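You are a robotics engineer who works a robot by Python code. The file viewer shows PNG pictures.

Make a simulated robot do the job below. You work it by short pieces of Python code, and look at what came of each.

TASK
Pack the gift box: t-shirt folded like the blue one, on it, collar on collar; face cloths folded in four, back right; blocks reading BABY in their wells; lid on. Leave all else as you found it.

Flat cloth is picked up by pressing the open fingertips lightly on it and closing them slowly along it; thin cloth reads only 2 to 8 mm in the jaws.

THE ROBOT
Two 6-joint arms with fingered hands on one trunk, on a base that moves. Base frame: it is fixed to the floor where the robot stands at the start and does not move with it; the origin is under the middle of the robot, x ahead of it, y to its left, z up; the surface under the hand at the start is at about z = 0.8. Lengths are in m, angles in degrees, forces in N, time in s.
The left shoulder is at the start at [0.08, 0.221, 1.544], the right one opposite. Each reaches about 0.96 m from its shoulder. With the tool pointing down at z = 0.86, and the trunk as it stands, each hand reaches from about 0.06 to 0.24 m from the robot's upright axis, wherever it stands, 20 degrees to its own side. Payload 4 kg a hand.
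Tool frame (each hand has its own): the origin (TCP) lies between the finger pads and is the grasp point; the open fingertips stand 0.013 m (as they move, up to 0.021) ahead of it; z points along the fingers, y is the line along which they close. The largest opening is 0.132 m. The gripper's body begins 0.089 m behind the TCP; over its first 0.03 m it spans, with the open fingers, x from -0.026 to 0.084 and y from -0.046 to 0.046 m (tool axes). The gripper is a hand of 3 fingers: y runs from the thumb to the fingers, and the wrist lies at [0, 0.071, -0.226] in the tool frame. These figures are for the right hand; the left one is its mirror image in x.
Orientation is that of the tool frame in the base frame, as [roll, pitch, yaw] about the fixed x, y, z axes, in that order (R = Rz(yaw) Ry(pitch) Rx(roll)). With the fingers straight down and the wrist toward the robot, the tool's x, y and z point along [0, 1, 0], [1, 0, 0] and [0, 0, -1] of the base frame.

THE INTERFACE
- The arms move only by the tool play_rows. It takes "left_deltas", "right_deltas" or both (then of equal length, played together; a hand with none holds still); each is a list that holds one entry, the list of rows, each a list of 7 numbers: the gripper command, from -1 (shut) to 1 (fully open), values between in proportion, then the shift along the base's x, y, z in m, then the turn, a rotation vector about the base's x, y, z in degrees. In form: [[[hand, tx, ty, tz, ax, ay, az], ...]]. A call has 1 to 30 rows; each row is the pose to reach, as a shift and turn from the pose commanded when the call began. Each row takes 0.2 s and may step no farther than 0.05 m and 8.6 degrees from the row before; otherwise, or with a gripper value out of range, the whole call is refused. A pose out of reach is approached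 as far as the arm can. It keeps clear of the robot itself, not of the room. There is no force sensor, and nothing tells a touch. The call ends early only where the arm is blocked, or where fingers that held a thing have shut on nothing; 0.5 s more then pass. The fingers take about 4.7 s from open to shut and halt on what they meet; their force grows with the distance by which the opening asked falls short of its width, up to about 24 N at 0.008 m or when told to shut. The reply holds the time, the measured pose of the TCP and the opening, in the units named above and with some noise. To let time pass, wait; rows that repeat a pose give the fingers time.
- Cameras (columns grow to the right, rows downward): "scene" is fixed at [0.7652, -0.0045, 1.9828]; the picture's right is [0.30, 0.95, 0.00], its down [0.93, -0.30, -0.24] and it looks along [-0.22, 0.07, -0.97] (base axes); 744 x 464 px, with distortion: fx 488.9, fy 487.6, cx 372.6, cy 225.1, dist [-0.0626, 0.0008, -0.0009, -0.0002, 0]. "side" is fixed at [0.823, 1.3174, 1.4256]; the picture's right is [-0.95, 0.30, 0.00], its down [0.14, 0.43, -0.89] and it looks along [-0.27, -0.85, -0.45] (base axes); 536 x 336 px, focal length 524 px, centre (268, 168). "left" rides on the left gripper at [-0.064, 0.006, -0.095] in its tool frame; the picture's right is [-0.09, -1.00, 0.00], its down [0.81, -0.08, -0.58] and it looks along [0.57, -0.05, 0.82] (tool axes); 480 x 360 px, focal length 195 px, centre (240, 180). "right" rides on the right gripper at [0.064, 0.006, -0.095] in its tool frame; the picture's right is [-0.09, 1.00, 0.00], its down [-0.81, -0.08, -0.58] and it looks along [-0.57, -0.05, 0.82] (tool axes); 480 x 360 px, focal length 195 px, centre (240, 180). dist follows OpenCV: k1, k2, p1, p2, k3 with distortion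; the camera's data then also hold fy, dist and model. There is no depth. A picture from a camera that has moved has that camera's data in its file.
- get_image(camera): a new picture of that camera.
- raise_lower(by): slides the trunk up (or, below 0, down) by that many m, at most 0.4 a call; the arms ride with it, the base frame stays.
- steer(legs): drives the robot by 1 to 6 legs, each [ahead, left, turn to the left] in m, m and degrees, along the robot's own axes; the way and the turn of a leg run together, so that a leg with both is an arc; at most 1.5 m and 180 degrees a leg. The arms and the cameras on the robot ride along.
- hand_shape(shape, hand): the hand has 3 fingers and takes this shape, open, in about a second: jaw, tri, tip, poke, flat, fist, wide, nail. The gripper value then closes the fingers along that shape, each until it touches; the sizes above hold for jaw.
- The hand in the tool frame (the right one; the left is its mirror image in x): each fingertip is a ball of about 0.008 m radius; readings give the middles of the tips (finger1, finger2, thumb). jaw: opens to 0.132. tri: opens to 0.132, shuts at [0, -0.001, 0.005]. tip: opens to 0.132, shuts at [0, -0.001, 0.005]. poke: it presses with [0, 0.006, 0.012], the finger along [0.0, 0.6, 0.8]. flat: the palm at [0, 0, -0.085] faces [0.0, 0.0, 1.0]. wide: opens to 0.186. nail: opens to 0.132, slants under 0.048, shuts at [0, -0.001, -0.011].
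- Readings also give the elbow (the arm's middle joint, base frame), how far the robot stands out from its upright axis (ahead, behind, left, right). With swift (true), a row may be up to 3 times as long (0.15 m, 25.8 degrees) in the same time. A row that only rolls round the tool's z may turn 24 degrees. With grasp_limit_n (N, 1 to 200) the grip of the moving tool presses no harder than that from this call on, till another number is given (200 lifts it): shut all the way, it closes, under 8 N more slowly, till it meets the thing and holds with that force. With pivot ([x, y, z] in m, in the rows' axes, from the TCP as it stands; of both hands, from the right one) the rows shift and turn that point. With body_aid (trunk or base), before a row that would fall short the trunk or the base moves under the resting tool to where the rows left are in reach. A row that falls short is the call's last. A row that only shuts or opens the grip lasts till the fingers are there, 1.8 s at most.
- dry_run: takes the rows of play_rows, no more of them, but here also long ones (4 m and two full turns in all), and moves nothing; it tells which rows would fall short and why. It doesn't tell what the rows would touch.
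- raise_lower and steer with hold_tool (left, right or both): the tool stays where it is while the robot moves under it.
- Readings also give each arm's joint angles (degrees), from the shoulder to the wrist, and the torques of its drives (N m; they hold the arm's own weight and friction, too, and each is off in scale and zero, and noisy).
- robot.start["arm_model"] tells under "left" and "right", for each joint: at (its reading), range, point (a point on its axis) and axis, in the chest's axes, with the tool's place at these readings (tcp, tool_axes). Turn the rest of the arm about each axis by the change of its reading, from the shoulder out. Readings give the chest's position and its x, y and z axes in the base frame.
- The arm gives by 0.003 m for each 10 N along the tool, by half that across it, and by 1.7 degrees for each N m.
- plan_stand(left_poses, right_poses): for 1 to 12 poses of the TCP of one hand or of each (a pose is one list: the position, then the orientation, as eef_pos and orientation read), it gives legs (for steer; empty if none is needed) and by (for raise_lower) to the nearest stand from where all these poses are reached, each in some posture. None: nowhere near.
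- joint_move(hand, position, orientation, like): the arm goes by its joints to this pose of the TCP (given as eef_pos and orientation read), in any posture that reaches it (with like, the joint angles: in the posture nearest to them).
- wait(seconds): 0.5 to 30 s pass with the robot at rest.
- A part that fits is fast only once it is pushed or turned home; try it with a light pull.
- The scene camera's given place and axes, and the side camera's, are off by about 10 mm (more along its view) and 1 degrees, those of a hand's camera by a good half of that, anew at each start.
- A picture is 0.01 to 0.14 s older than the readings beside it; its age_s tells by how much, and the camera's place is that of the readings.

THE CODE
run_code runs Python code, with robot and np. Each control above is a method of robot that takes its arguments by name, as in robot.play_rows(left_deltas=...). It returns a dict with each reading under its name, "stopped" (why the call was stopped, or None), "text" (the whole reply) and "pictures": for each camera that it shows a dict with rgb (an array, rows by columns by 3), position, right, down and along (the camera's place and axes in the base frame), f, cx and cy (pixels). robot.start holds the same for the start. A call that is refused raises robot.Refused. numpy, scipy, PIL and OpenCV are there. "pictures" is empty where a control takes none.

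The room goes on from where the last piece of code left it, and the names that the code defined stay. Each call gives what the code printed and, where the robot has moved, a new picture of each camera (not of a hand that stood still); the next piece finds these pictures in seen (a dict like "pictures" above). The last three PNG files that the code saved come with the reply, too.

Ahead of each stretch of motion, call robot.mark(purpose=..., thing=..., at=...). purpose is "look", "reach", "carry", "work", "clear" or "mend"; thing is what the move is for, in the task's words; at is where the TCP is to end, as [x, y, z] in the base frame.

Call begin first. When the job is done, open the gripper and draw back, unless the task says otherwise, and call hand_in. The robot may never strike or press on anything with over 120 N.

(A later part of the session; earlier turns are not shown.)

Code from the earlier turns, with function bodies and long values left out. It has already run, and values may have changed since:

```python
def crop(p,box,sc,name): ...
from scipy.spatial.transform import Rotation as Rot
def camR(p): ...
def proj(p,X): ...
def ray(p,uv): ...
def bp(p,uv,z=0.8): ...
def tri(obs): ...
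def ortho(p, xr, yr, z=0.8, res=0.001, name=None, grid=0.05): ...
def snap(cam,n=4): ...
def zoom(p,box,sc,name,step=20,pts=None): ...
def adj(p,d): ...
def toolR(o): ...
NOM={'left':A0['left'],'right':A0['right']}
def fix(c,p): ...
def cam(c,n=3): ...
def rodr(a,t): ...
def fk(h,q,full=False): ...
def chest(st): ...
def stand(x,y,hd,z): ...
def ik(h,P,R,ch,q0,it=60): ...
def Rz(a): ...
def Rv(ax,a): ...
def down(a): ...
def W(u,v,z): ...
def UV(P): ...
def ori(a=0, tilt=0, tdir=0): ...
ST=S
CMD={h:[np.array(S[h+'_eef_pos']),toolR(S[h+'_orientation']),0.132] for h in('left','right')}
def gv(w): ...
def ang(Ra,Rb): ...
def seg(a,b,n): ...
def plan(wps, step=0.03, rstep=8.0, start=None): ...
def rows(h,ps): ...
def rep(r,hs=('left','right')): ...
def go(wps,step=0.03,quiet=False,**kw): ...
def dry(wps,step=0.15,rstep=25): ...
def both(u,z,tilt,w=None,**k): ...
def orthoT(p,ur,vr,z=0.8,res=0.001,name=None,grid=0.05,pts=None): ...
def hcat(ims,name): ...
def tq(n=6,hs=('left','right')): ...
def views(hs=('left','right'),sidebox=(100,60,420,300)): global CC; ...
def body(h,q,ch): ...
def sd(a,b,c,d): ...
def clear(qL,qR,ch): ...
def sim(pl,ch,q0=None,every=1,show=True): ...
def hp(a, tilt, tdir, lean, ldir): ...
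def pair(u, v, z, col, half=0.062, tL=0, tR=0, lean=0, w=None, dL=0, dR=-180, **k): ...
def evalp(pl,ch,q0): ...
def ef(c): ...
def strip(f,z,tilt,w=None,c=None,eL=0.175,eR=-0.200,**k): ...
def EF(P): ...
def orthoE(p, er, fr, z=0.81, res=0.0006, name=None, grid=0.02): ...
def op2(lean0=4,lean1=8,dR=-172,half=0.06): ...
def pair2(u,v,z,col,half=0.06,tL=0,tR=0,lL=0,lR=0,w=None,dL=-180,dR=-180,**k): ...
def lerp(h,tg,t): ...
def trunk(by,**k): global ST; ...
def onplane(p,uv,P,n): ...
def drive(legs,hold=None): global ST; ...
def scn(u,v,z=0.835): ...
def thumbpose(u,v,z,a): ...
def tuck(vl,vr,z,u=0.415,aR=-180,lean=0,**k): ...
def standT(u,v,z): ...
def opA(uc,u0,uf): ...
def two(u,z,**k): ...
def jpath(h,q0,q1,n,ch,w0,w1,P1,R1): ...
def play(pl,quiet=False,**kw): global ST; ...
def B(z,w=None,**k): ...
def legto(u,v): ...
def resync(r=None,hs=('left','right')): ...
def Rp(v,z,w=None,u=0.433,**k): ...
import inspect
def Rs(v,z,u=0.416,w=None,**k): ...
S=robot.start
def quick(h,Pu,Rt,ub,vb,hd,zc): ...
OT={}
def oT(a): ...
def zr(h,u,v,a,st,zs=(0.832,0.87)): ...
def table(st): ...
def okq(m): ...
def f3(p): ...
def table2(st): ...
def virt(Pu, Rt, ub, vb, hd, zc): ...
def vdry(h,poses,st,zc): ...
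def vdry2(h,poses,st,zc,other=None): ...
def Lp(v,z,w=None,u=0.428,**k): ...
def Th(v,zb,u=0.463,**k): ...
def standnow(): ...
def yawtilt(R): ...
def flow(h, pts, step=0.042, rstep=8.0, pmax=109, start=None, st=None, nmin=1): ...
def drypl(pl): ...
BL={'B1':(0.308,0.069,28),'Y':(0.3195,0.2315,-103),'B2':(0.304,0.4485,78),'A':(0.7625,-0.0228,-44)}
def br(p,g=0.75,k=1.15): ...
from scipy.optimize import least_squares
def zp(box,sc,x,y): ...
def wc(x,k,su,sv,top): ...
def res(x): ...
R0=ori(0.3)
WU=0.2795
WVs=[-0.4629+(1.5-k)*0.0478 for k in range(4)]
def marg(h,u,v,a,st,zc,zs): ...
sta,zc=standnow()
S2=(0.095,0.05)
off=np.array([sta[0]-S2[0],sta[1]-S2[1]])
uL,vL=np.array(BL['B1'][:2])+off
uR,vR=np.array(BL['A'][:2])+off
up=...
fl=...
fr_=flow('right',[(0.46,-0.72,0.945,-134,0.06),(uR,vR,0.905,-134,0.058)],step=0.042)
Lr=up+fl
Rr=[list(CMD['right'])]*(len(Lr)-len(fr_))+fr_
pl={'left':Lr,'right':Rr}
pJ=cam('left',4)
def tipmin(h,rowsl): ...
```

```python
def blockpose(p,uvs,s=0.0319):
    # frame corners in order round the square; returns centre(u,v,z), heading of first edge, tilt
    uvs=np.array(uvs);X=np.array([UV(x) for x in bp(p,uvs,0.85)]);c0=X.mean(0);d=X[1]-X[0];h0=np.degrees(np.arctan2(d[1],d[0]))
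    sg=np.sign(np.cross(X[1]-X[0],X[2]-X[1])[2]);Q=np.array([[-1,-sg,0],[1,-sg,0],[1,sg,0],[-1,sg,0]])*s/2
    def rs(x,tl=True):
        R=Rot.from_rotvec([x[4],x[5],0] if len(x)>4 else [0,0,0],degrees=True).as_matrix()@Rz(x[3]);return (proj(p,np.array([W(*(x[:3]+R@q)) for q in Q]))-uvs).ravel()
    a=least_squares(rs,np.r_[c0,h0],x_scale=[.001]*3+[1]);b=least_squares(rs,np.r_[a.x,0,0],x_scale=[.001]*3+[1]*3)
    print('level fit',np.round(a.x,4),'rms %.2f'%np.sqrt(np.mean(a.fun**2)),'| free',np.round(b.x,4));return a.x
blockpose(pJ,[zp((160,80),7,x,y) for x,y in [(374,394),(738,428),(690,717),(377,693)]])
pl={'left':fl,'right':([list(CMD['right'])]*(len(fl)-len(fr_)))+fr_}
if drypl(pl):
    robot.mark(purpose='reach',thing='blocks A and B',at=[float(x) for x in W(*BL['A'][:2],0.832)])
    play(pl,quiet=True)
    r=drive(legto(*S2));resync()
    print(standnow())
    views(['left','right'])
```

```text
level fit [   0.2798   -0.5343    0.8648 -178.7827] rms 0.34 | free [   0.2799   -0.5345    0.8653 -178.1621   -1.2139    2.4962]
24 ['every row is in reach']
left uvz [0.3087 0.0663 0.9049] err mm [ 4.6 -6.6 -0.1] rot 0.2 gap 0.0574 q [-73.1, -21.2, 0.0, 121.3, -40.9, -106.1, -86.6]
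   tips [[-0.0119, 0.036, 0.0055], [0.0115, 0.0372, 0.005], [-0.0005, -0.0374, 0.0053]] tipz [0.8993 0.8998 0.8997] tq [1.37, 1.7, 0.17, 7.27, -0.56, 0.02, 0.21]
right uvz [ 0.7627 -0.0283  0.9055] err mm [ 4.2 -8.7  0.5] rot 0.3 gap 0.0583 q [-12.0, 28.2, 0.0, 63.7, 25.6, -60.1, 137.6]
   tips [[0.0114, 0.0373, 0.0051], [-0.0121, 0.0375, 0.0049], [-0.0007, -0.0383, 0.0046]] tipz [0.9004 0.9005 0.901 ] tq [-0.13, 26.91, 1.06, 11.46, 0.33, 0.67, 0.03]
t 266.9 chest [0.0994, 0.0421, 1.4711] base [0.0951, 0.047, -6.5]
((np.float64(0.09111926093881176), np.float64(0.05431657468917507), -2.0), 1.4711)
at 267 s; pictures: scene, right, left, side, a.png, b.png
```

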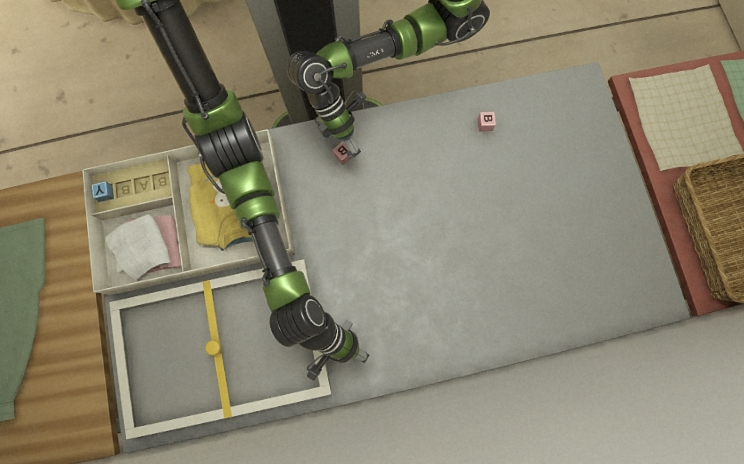

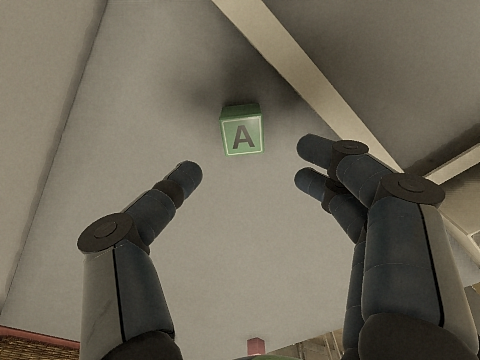

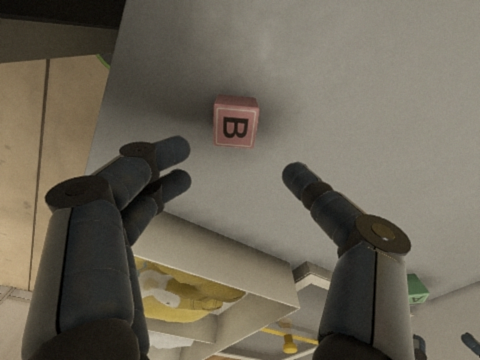

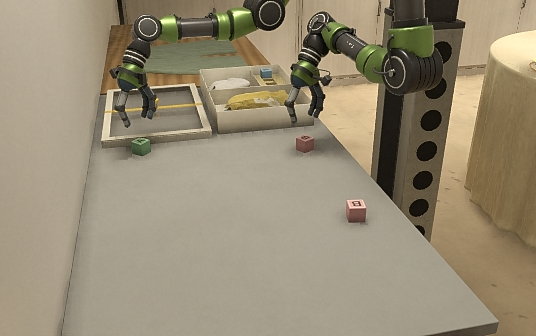

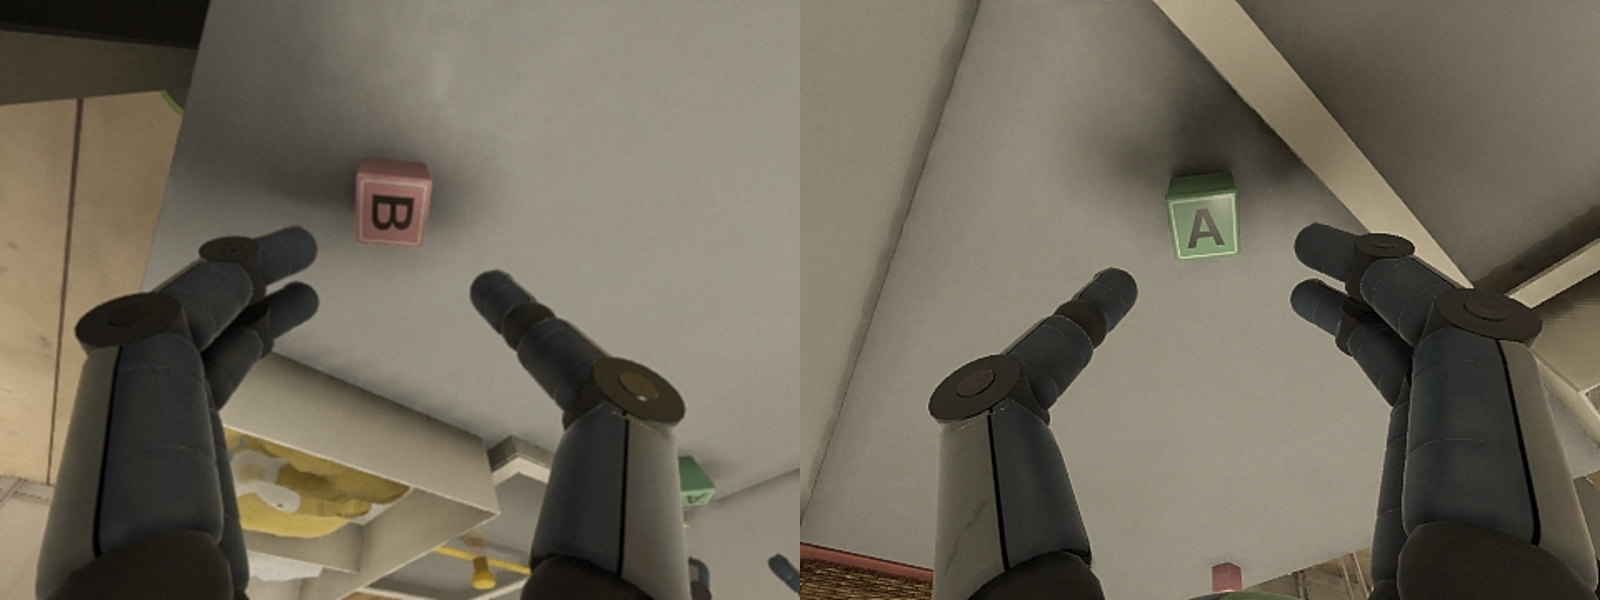

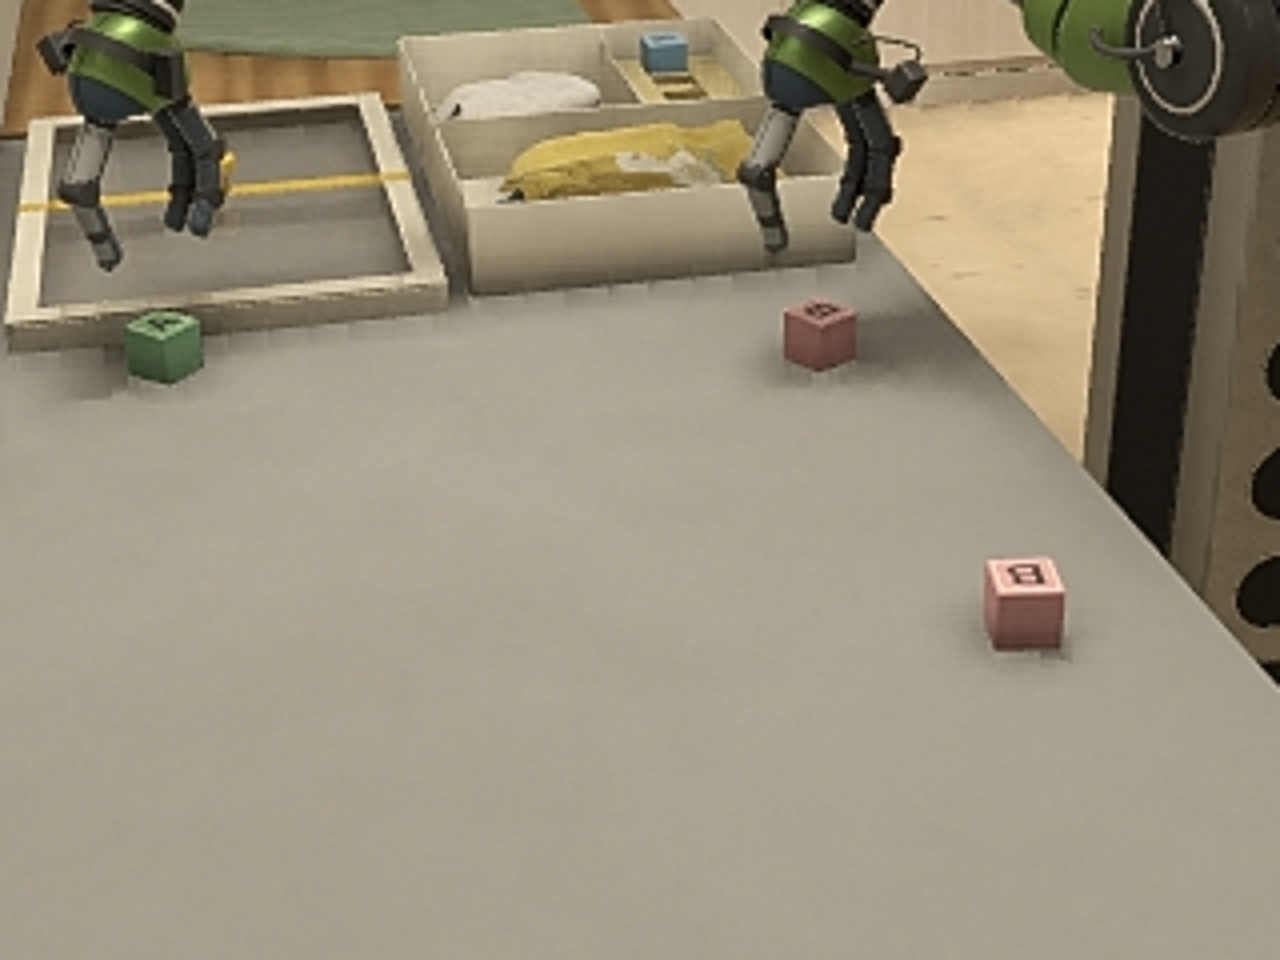

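```python
pA=cam('right',5);pB=cam('left',5)
hcat([orthoT(br(pA),(0.7325,0.7925),(-0.053,0.007),z=0.836,res=0.0001,grid=0.01),orthoT(br(pB),(0.278,0.338),(0.039,0.099),z=0.836,res=0.0001,grid=0.01)],'a.png')
```

```text
at 267 s; pictures: a.png
```

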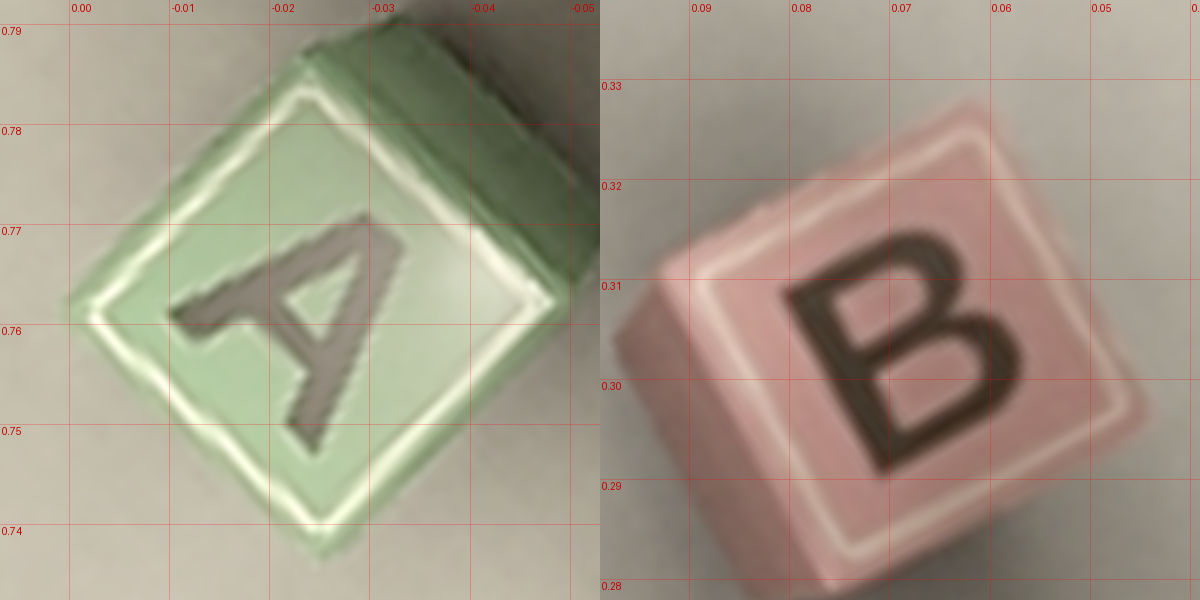

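```python
RA=ori(-133.2);RB=ori(-151)
def both(zl,zr_,w,**k): return dict(left=(W(0.3037,0.0682,zl),RB,w),right=(W(0.7615,-0.0241,zr_),RA,w),**k)
wps=[both(0.875,0.875,0.056,n=1),both(0.850,0.850,0.053,n=2),both(0.8320,0.8312,0.048,n=2),both(0.8320,0.8312,0.040,n=2)]
if drypl(plan(wps)):
    go(wps,quiet=True,grasp_limit_n=12)
    r=go([both(0.8320,0.8312,0.026,n=1),both(0.8320,0.8312,0.026,n=2)],grasp_limit_n=12)
    pA2=cam('right',4);pB2=cam('left',4);zA=r['right_eef_pos'][2];zB=r['left_eef_pos'][2]
    zoom(br(pA2),(170,100,310,230),6,'a.png',step=10);zoom(br(pB2),(170,100,310,230),6,'b.png',step=10)
```

```text
8 ['every row is in reach']
left uvz [0.3051 0.0698 0.8316] err mm [ 1.4  1.6 -0.4] rot 0.0 gap 0.0345 q [-74.2, -21.6, 0.0, 109.5, -39.4, -95.5, -80.0]
   tips [[-0.0125, 0.0257, 0.0052], [0.0119, 0.0249, 0.0059], [0.001, -0.0243, 0.0034]] tipz [0.8264 0.8257 0.8282] tq [0.41, 1.45, -0.35, 7.31, -0.58, -0.26, 0.18]
right uvz [ 0.7625 -0.0221  0.8307] err mm [ 1.   2.  -0.5] rot 0.1 gap 0.0351 q [-12.7, 31.1, 0.0, 46.3, 28.4, -45.5, 133.6]
   tips [[0.0126, 0.0248, 0.0056], [-0.0121, 0.0261, 0.0045], [-0.0005, -0.0246, 0.0033]] tipz [0.8251 0.8262 0.8274] tq [0.38, 26.4, 0.92, 11.22, 0.18, 0.62, 0.1]
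t 271.5 chest [0.1013, 0.0452, 1.471] base [0.0954, 0.0474, -6.5]
at 272 s; pictures: scene, right, left, side, a.png, b.png
```

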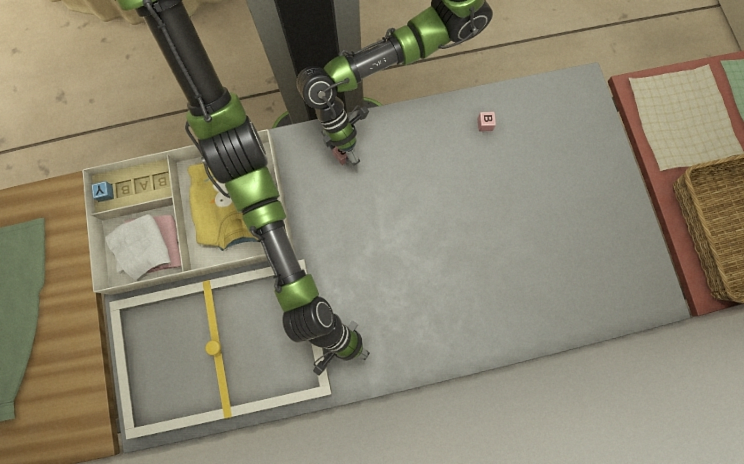

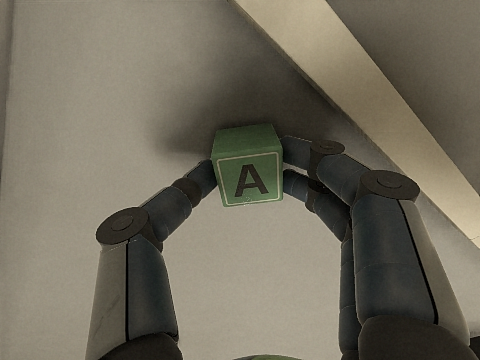

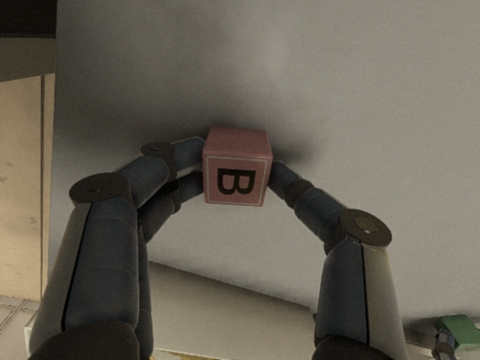

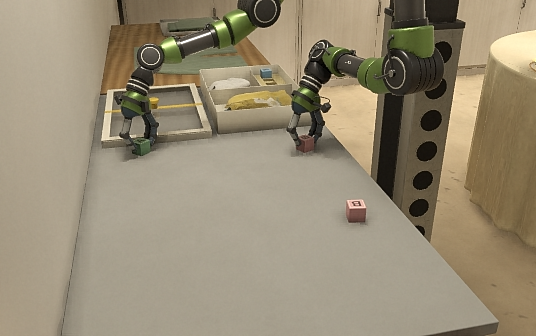

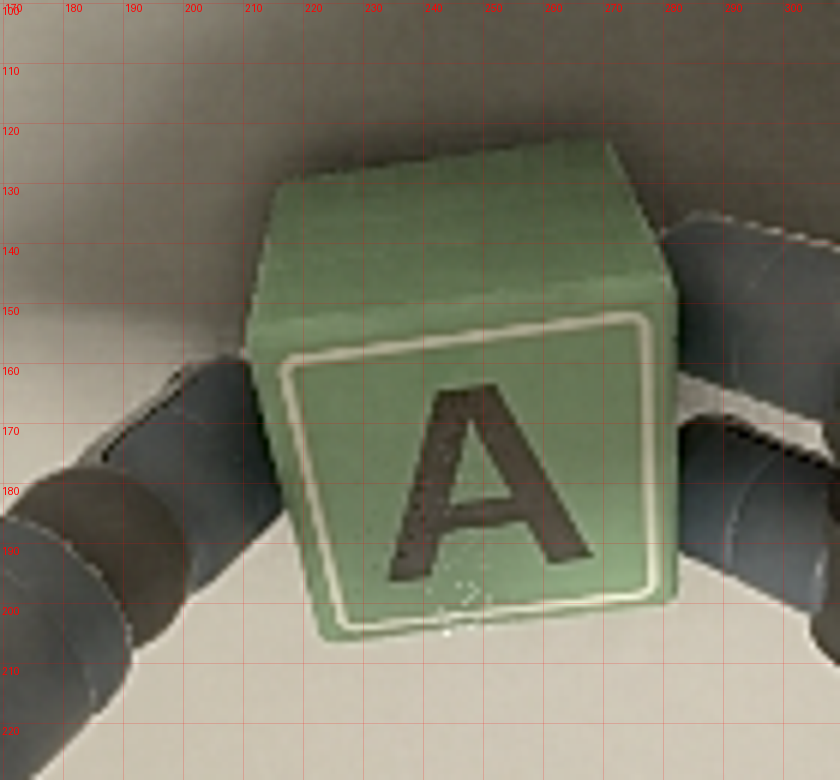

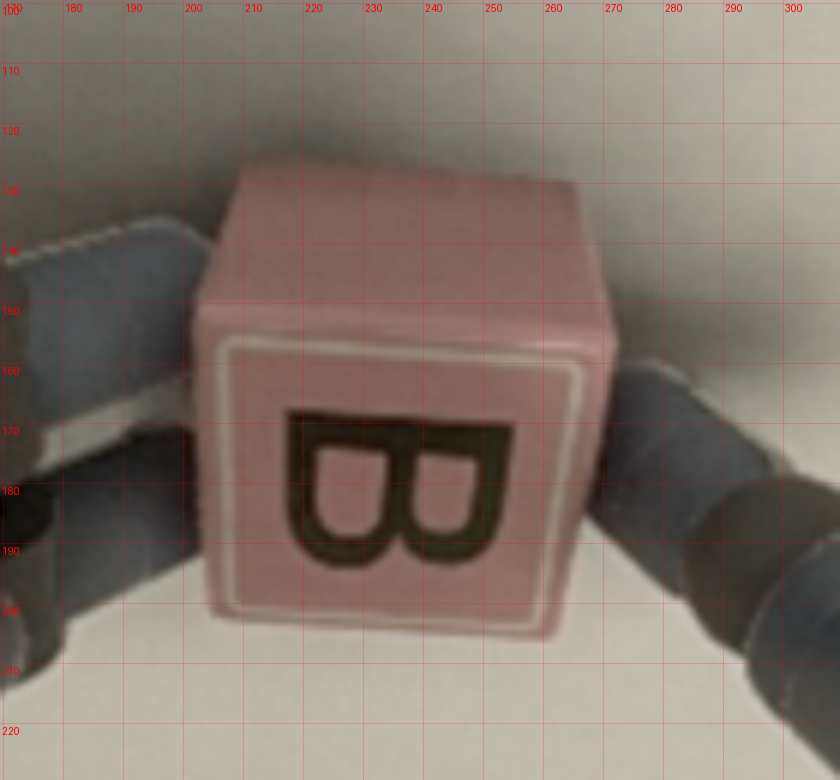

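```python
bb=(170,100)
xa=blockpose(pA2,[zp(bb,6,x,y) for x,y in [(284,361),(646,313),(655,595),(343,631)]]);print('A off',xa[:3]-UV(np.array(ST['right_eef_pos'])),yawtilt(toolR(ST['right_orientation'])))
xb=blockpose(pB2,[zp(bb,6,x,y) for x,y in [(221,338),(582,363),(538,628),(232,607)]]);print('B off',xb[:3]-UV(np.array(ST['left_eef_pos'])),yawtilt(toolR(ST['left_orientation'])))
sta,zc=standnow();S4=(-0.19,-0.24);off=np.array([sta[0]-S4[0],sta[1]-S4[1]])
fr_=flow('right',[(0.76,-0.024,0.865,-133,0.026),(0.70,-0.06,0.908,-120,0.026),(WU+off[0],WVs[1]+off[1],0.92,-90,0.026)],pmax=112,nmin=10)
fl=flow('left',[(0.306,0.07,0.865,-151,0.026),(0.37,0.10,0.91,-155,0.026),(0.24+off[0],-0.14+off[1],0.925,-165,0.026)],pmax=112,nmin=len(fr_))
fr_=flow('right',[(0.76,-0.024,0.865,-133,0.026),(0.70,-0.06,0.908,-120,0.026),(WU+off[0],WVs[1]+off[1],0.92,-90,0.026)],pmax=112,nmin=len(fl))
pl={'left':fl,'right':fr_}
q=sim(pl,chest(ST),every=3)
if drypl(pl):
    robot.mark(purpose='carry',thing='blocks A and B',at=[float(x) for x in W(WU,WVs[1],0.857)])
    play(pl)
    r=drive(legto(*S4))
    print(standnow())
    views(['left','right'])
```

```text
level fit [   0.7612   -0.0239    0.8361 -134.988 ] rms 0.28 | free [   0.7611   -0.0239    0.836  -135.4374    1.4551   -0.8461]
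A off [-0.0013 -0.0018  0.0054] (np.float64(-137.4), array([-0.0736, -0.0677,  0.    ]))
level fit [ 0.3038  0.0676  0.8366 26.2898] rms 0.34 | free [ 0.3036  0.0678  0.837  26.8087  1.8032 -1.1201]
B off [-0.0012 -0.0022  0.005 ] (np.float64(-155.20000000000002), array([0., 0., 0.]))
right rows 10 max step [0.029 5.3  ] max tilt 0
left rows 10 max step [0.029 4.037] max tilt 0
right rows 10 max step [0.029 5.3  ] max tilt 0
0  l [-73, -21, 114, -39, -101, -81] e0.000 dq5 r [-12, 30, 52, 29, -52, 132] e0.000 dq7 (np.float64(0.113), 3, 0)
3  l [-57, -22, 123, -40, -95, -100] e0.000 dq7 r [-8, 20, 77, 33, -73, 124] e0.000 dq7 (np.float64(0.105), 3, 0)
6  l [-39, -19, 122, -34, -83, -121] e0.000 dq7 r [-3, 11, 91, 38, -89, 110] e0.000 dq5 (np.float64(0.154), 3, 1)
9  l [-24, -11, 117, -26, -75, -139] e0.000 dq5 r [4, 3, 101, 41, -105, 94] e0.000 dq5 (np.float64(0.206), 3, 5)
worst 0.0 clear (np.float64(0.102), 3, 0)
10 ['every row is in reach']
left uvz [0.5225 0.1561 0.9249] err mm [ 1.1  1.3 -0.1] rot 0.2 gap 0.0345 q [-23.9, -11.8, 0.0, 117.4, -25.8, -74.7, -139.0]
   tips [[-0.0125, 0.0257, 0.0052], [0.0119, 0.0249, 0.0059], [0.001, -0.0243, 0.0034]] tipz [0.9197 0.9191 0.9215] tq [0.83, 4.92, -0.09, 8.38, -0.45, 0.44, 0.21]
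right uvz [ 0.5618 -0.1424  0.9199] err mm [ 0.9  1.9 -0.1] rot 0.1 gap 0.0351 q [4.0, 2.6, 0.0, 101.7, 41.5, -104.7, 94.8]
   tips [[0.0126, 0.0248, 0.0056], [-0.0121, 0.0261, 0.0045], [-0.0005, -0.0246, 0.0033]] tipz [0.9143 0.9154 0.9166] tq [0.14, 13.56, 0.59, 11.85, 0.33, 0.24, 0.17]
t 274.2 chest [0.1009, 0.0447, 1.471] base [0.0954, 0.0474, -6.5]
left uvz [ 0.2404 -0.1297  0.9247] err mm [ 0.7  6.4 -0.3] rot 0.4 gap 0.0342 q [-23.9, -11.9, 0.0, 117.4, -25.9, -74.6, -138.8]
   tips [[-0.0125, 0.0257, 0.0052], [0.0119, 0.0249, 0.0059], [-0.0004, -0.0247, 0.0039]] tipz [0.9195 0.9188 0.9208] tq [0.68, 4.65, -0.29, 7.85, -0.38, 0.29, 0.25]
right uvz [ 0.2804 -0.428   0.9196] err mm [ 2.8  7.3 -0.4] rot 0.2 gap 0.0354 q [3.9, 2.7, 0.0, 101.6, 41.4, -104.7, 94.9]
   tips [[0.0119, 0.0244, 0.005], [-0.0119, 0.0245, 0.0053], [-0.0005, -0.0246, 0.0033]] tipz [0.9146 0.9143 0.9163] tq [0.58, 12.51, 0.71, 11.74, 0.39, 0.3, 0.16]
t 277.5 chest [-0.2025, -0.2186, 1.471] base [-0.2086, -0.2182, -6.8]
((np.float64(-0.1908371811289147), np.float64(-0.23389392958939698), -2.3), 1.471)
at 278 s; pictures: scene, right, left, side, a.png, b.png
```

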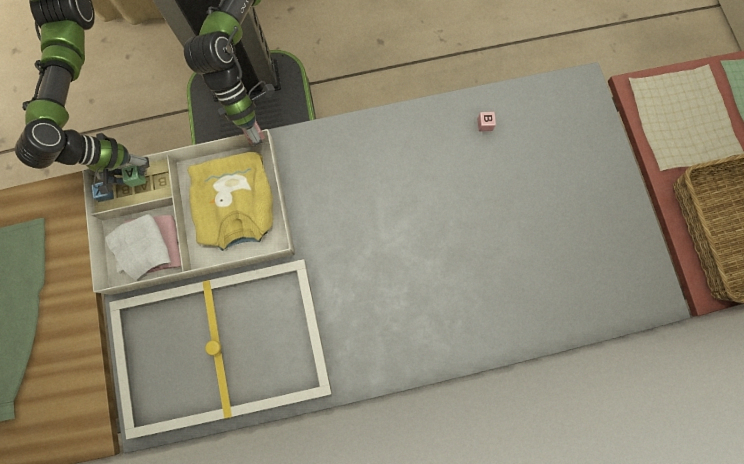

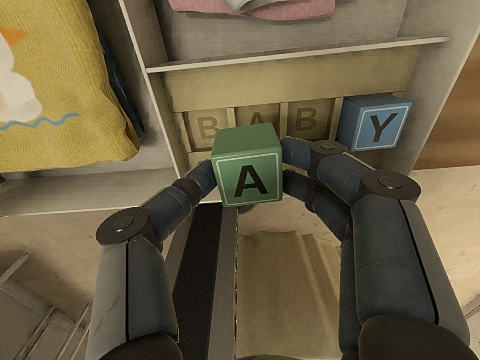

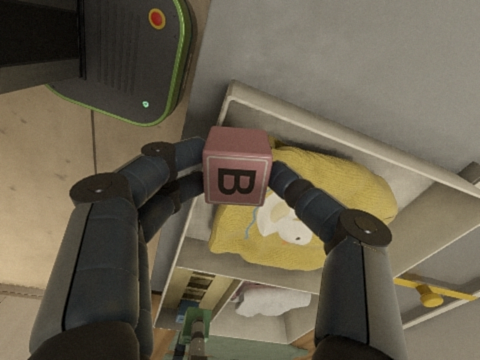

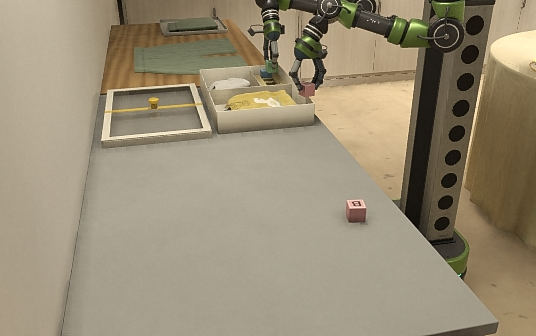

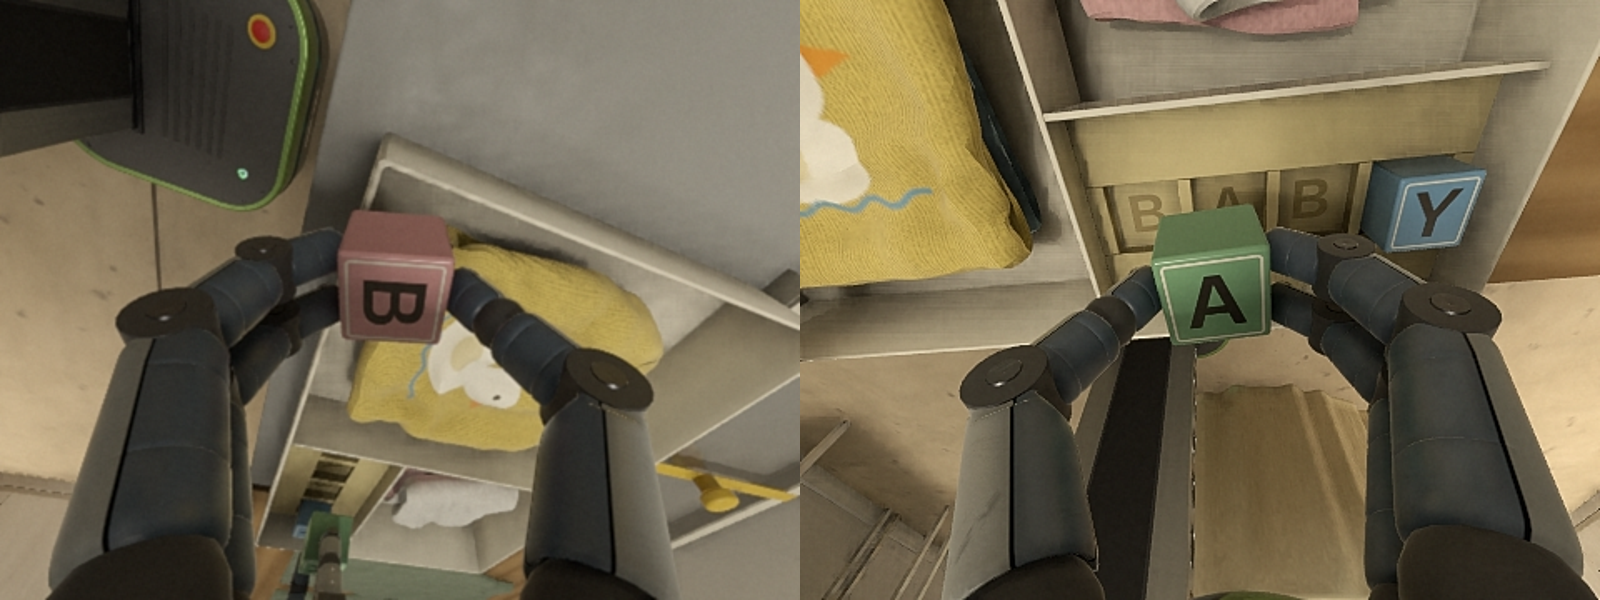

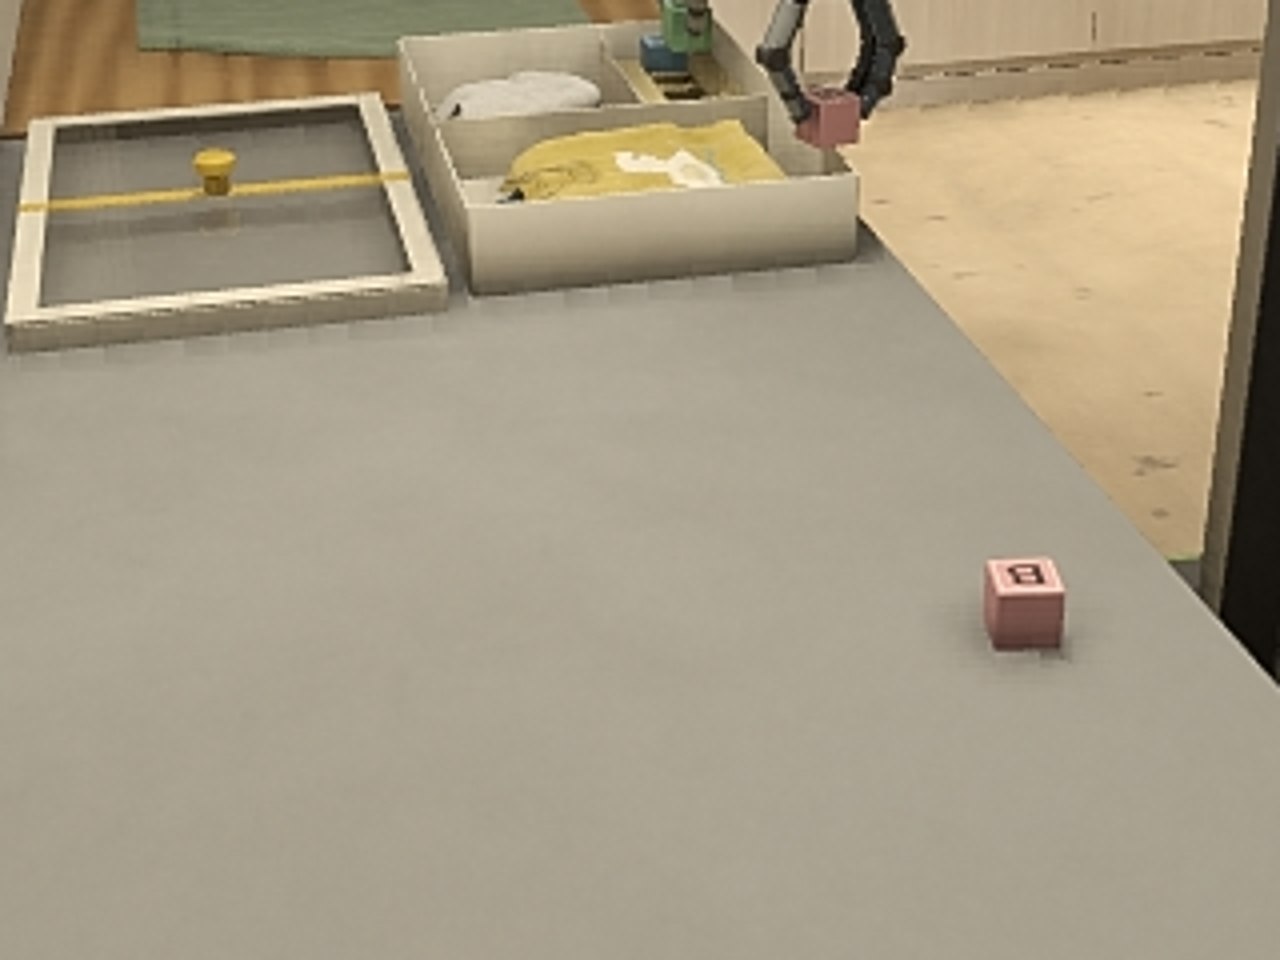

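```python
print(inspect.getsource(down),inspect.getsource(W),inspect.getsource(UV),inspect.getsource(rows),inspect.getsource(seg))
print(np.round(R0,3))
R0=np.array([[0,1,0],[1,0,0],[0,0,-1.]]);OT.clear()
print(yawtilt(ori(-90)),yawtilt(CMD['right'][1]),yawtilt(toolR(ST['right_orientation'])),yawtilt(toolR(ST['left_orientation'])))
r=robot.get_image(camera='right');print([k for k in r.keys()])
pA3=cam('right',5)
zoom(br(pA3),(170,85,420,215),6,'a.png',step=10)
```

```text
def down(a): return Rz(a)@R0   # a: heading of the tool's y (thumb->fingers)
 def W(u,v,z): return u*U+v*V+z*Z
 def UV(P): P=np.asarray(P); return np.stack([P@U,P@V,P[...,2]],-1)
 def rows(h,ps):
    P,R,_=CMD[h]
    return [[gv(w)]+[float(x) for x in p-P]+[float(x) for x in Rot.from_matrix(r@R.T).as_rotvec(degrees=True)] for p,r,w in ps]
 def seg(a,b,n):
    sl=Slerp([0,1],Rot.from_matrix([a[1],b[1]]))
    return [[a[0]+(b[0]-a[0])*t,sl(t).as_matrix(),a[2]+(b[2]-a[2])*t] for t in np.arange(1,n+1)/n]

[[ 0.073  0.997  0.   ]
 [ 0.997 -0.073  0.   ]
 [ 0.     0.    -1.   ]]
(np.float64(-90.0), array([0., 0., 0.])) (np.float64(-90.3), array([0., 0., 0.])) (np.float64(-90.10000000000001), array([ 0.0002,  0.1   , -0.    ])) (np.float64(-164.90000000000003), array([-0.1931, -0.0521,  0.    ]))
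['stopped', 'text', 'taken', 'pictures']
at 278 s; pictures: a.png
```

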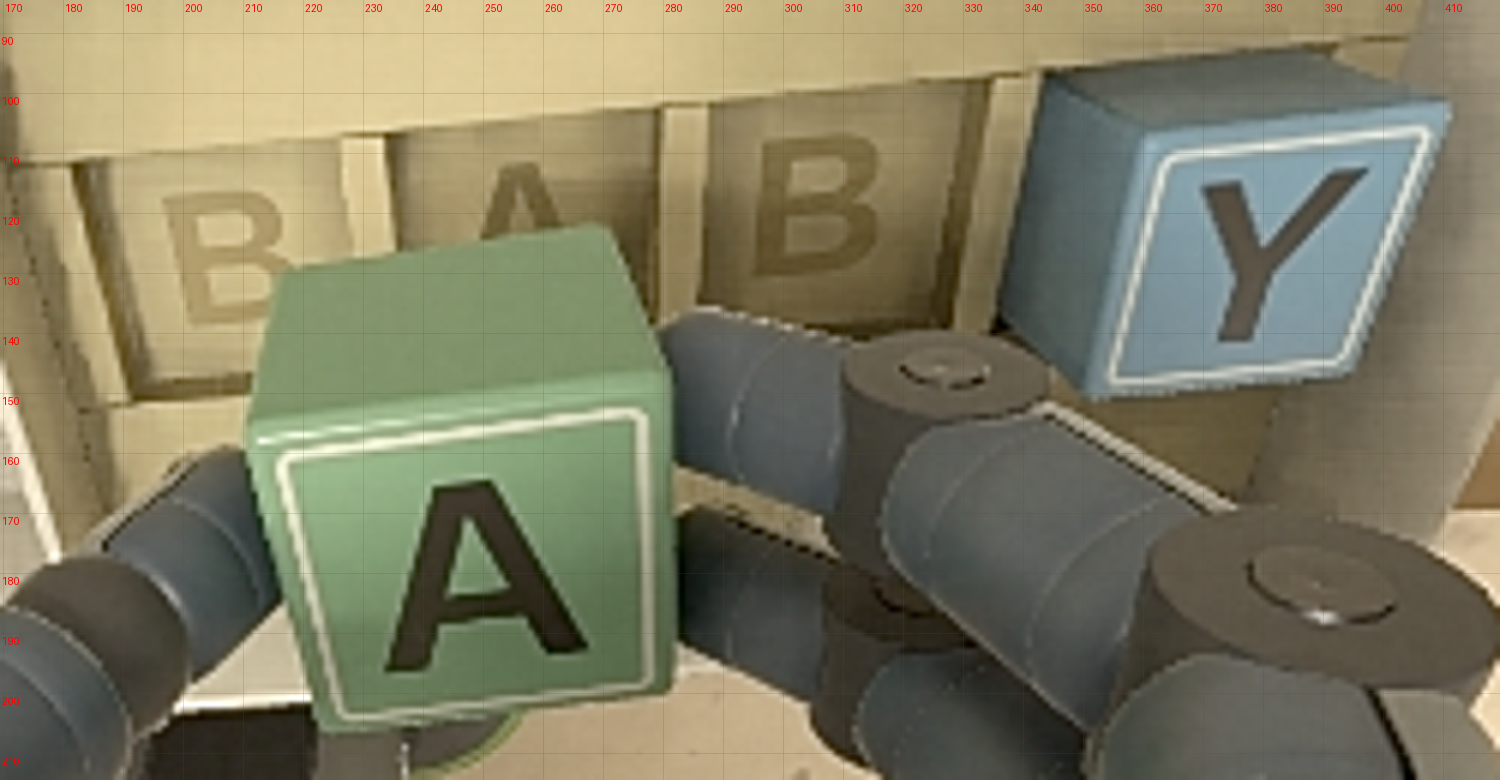

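```python
bb=(170,85)
pts=[(0,1,1,1,71,162),(0,-1,1,1,133,404),(0,1,-1,1,341,136),(1,1,1,1,385,132),(1,1,-1,1,660,104),(2,1,1,1,708,101),(2,1,-1,1,991,76),(3,1,1,1,1042,71),(3,1,-1,1,1338,44)]
obs=[(pA3,k,su,sv,top,zp(bb,6,x,y),1) for k,su,sv,top,x,y in pts]
def fitw(fixz=None):
    if fixz is None:
        g=least_squares(lambda y:res([y[0],y[1],0.0478,0.0409,y[2],0.009,y[3]]),[0.28,-0.463,0.835,0],x_scale=[.001]*3+[.5]);x=np.array([g.x[0],g.x[1],0.0478,0.0409,g.x[2],0.009,g.x[3]])
    else:
        g=least_squares(lambda y:res([y[0],y[1],0.0478,0.0409,fixz,0.009,y[2]]),[0.28,-0.463,0],x_scale=[.001]*2+[.5]);x=np.array([g.x[0],g.x[1],0.0478,0.0409,fixz,0.009,g.x[2]])
    C=np.array([UV((wc(x,k,1,1,1)+wc(x,k,-1,-1,1))/2) for k in range(4)]);print(np.round(x,4),'rms %.2f'%np.sqrt(np.mean(g.fun**2)),np.round(C[:,:2],4).tolist());return x,C
xw,Cw=fitw();fitw(0.8348)
xa=blockpose(pA3,[zp(bb,6,x,y) for x,y in [(278,457),(642,409),(649,684),(339,721)]])
xy=blockpose(pA3,[zp(bb,6,x,y) for x,y in [(1168,157),(1429,129),(1344,361),(1113,384)]])
for x,y in [(277,270),(607,224)]: print('bottom',UV(bp(pA3,zp(bb,6,x,y),xa[2]-0.036)))
Rt_=camR(pA3).T@camR(NOM['right'])@toolR(S['right_orientation']);print(UV(CMD['right'][0]),UV(np.array(ST['right_eef_pos'])))
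```

```text
[ 0.2791 -0.4648  0.0478  0.0409  0.835   0.009  -0.4375] rms 0.20 [[0.2797, -0.3931], [0.2793, -0.4409], [0.279, -0.4887], [0.2786, -0.5365]]
[ 0.2791 -0.4648  0.0478  0.0409  0.8348  0.009  -0.4299] rms 0.21 [[0.2796, -0.3931], [0.2793, -0.4409], [0.2789, -0.4887], [0.2786, -0.5365]]
level fit [  0.281   -0.4297   0.9246 -87.622 ] rms 0.37 | free [  0.2813  -0.4297   0.9251 -88.1745   1.9612  -1.1425]
level fit [  0.2782  -0.5378   0.8621 -89.1887] rms 0.09 | free [  0.2782  -0.5377   0.8623 -89.3505   0.2971   0.5275]
bottom [ 0.2999 -0.4099  0.8886]
bottom [ 0.3015 -0.4468  0.8886]
[ 0.2776 -0.4353  0.92  ] [ 0.2804 -0.428   0.9196]
at 278 s; pictures: none, as the robot has not moved
```

```python
P0=UV(CMD['right'][0]);RA=Rz(-2.6)@CMD['right'][1];tg=P0+[-0.0023,-0.0114,0]
r=go([dict(right=(W(tg[0],tg[1],0.895),RA,None),n=2),dict(right=(W(tg[0],tg[1],0.871),RA,None),n=2)])
pA4=cam('right',5)
zoom(br(pA4),(130,90,380,220),6,'a.png',step=10)
```

```text
right uvz [ 0.2779 -0.4397  0.8709] err mm [ 2.5  7.1 -0.1] rot 0.3 gap 0.0354 q [5.7, 1.7, 0.0, 94.7, 40.4, -98.2, 90.3]
   tips [[0.0119, 0.0244, 0.005], [-0.0119, 0.0245, 0.0053], [-0.0005, -0.0246, 0.0033]] tipz [0.8658 0.8656 0.8676] tq [0.44, 12.65, 0.72, 11.2, 0.35, 0.4, 0.08]
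t 278.9 chest [-0.203, -0.219, 1.471] base [-0.2085, -0.2182, -6.8]
at 279 s; pictures: scene, right, side, a.png
```

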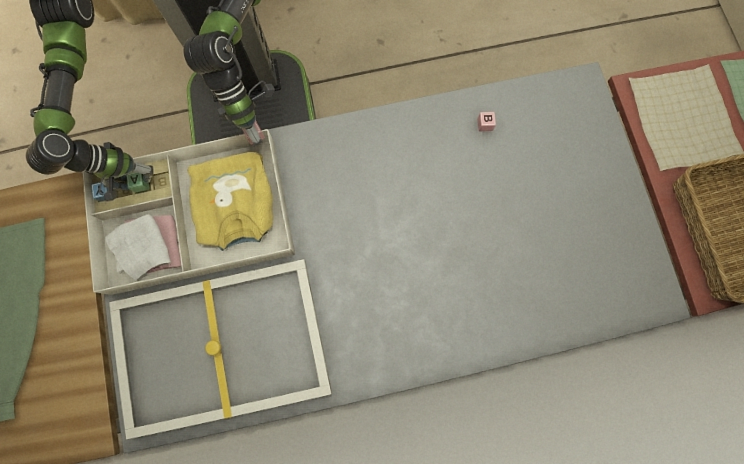

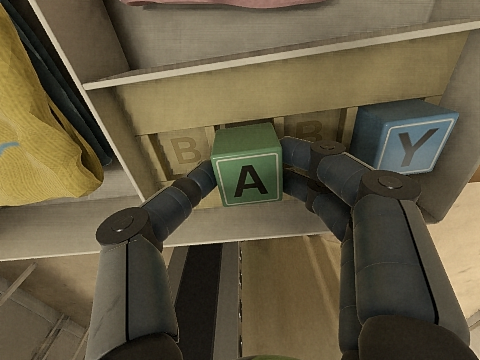

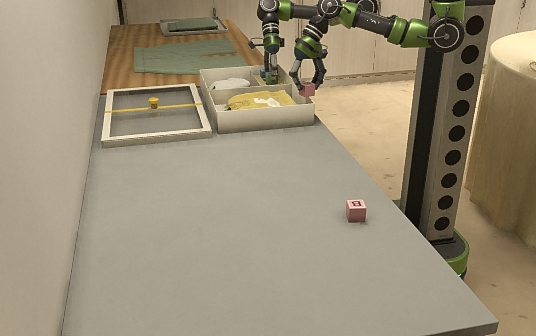

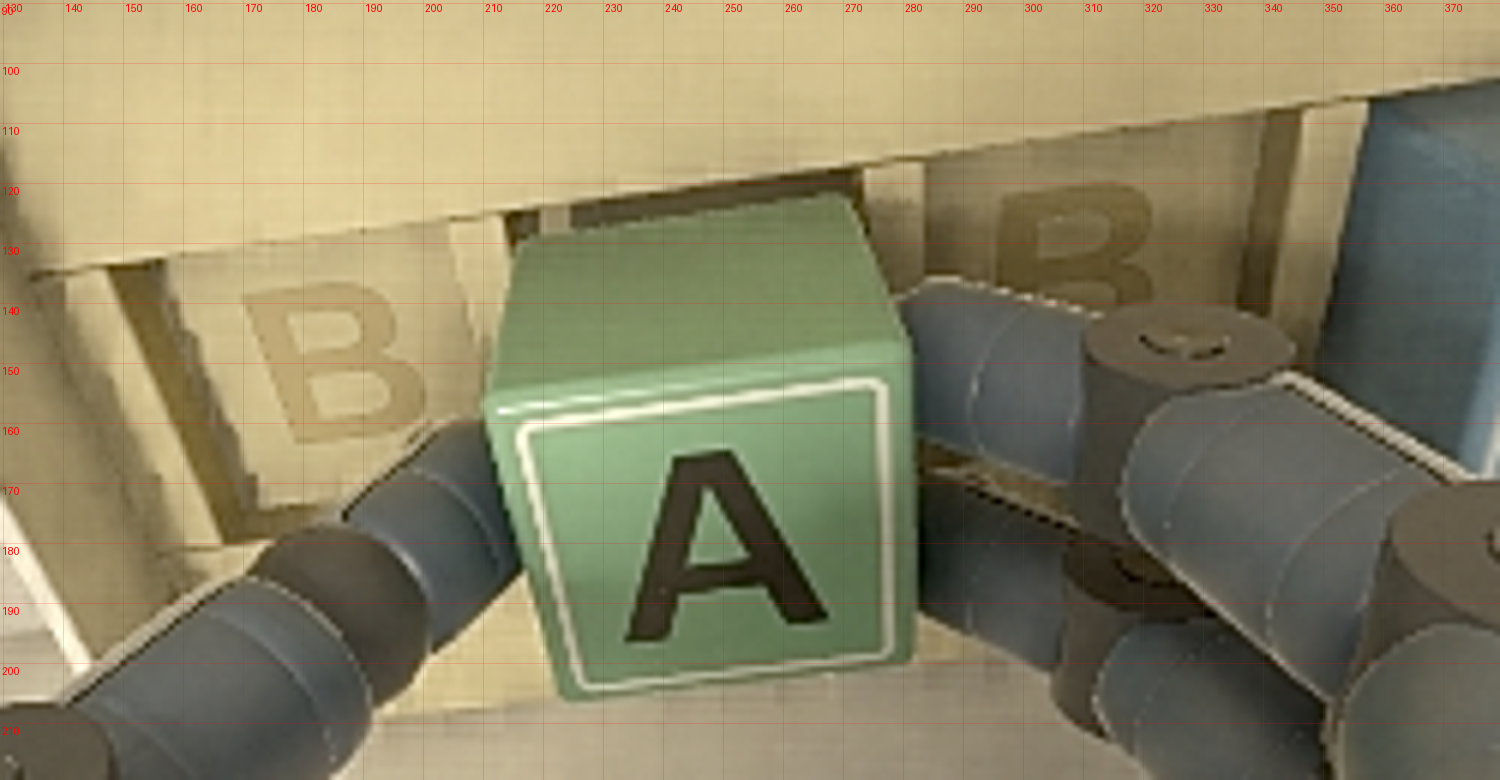

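```python
bb=(130,90)
wl=[UV(bp(pA4,zp(bb,6,x,y),0.835)) for x,y in [(503,214),(862,167)]];bl=[UV(bp(pA4,zp(bb,6,x,y),0.8398)) for x,y in [(517,240),(847,193)]]
print(np.round(wl,4),np.round(bl,4));d=np.mean(wl,0)-np.mean(bl,0);du=d[0]-0.002;dv=d[1];print(du,dv)
if abs(du)<0.0015 and abs(dv)<0.0015:
    tg2=tg+[du,dv,0]
    r=go([dict(right=(W(tg2[0],tg2[1],0.8645),RA,None),n=2),dict(right=(W(tg2[0],tg2[1],0.8575),RA,None),n=2)])
    pA5=cam('right',4);zoom(br(pA5),(130,90,380,220),6,'a.png',step=10)
```

```text
[[ 0.2995 -0.4207  0.835 ]
 [ 0.2991 -0.4617  0.835 ]] [[ 0.2979 -0.4226  0.8398]
 [ 0.2981 -0.4594  0.8398]]
-0.000724558581139954 -0.0002578031255091595
right uvz [ 0.2776 -0.4396  0.8582] err mm [3.1 7.4 0.7] rot 0.3 gap 0.0354 q [5.6, 1.7, 0.0, 92.5, 40.2, -96.5, 88.9]
   tips [[0.0119, 0.0244, 0.005], [-0.0119, 0.0245, 0.0053], [-0.0005, -0.0246, 0.0033]] tipz [0.8531 0.8529 0.8549] tq [0.47, 12.55, 0.86, 10.8, 0.33, 0.3, 0.16]
t 280.1 chest [-0.2032, -0.2189, 1.4711] base [-0.2086, -0.2182, -6.8]
at 280 s; pictures: scene, right, side, a.png
```

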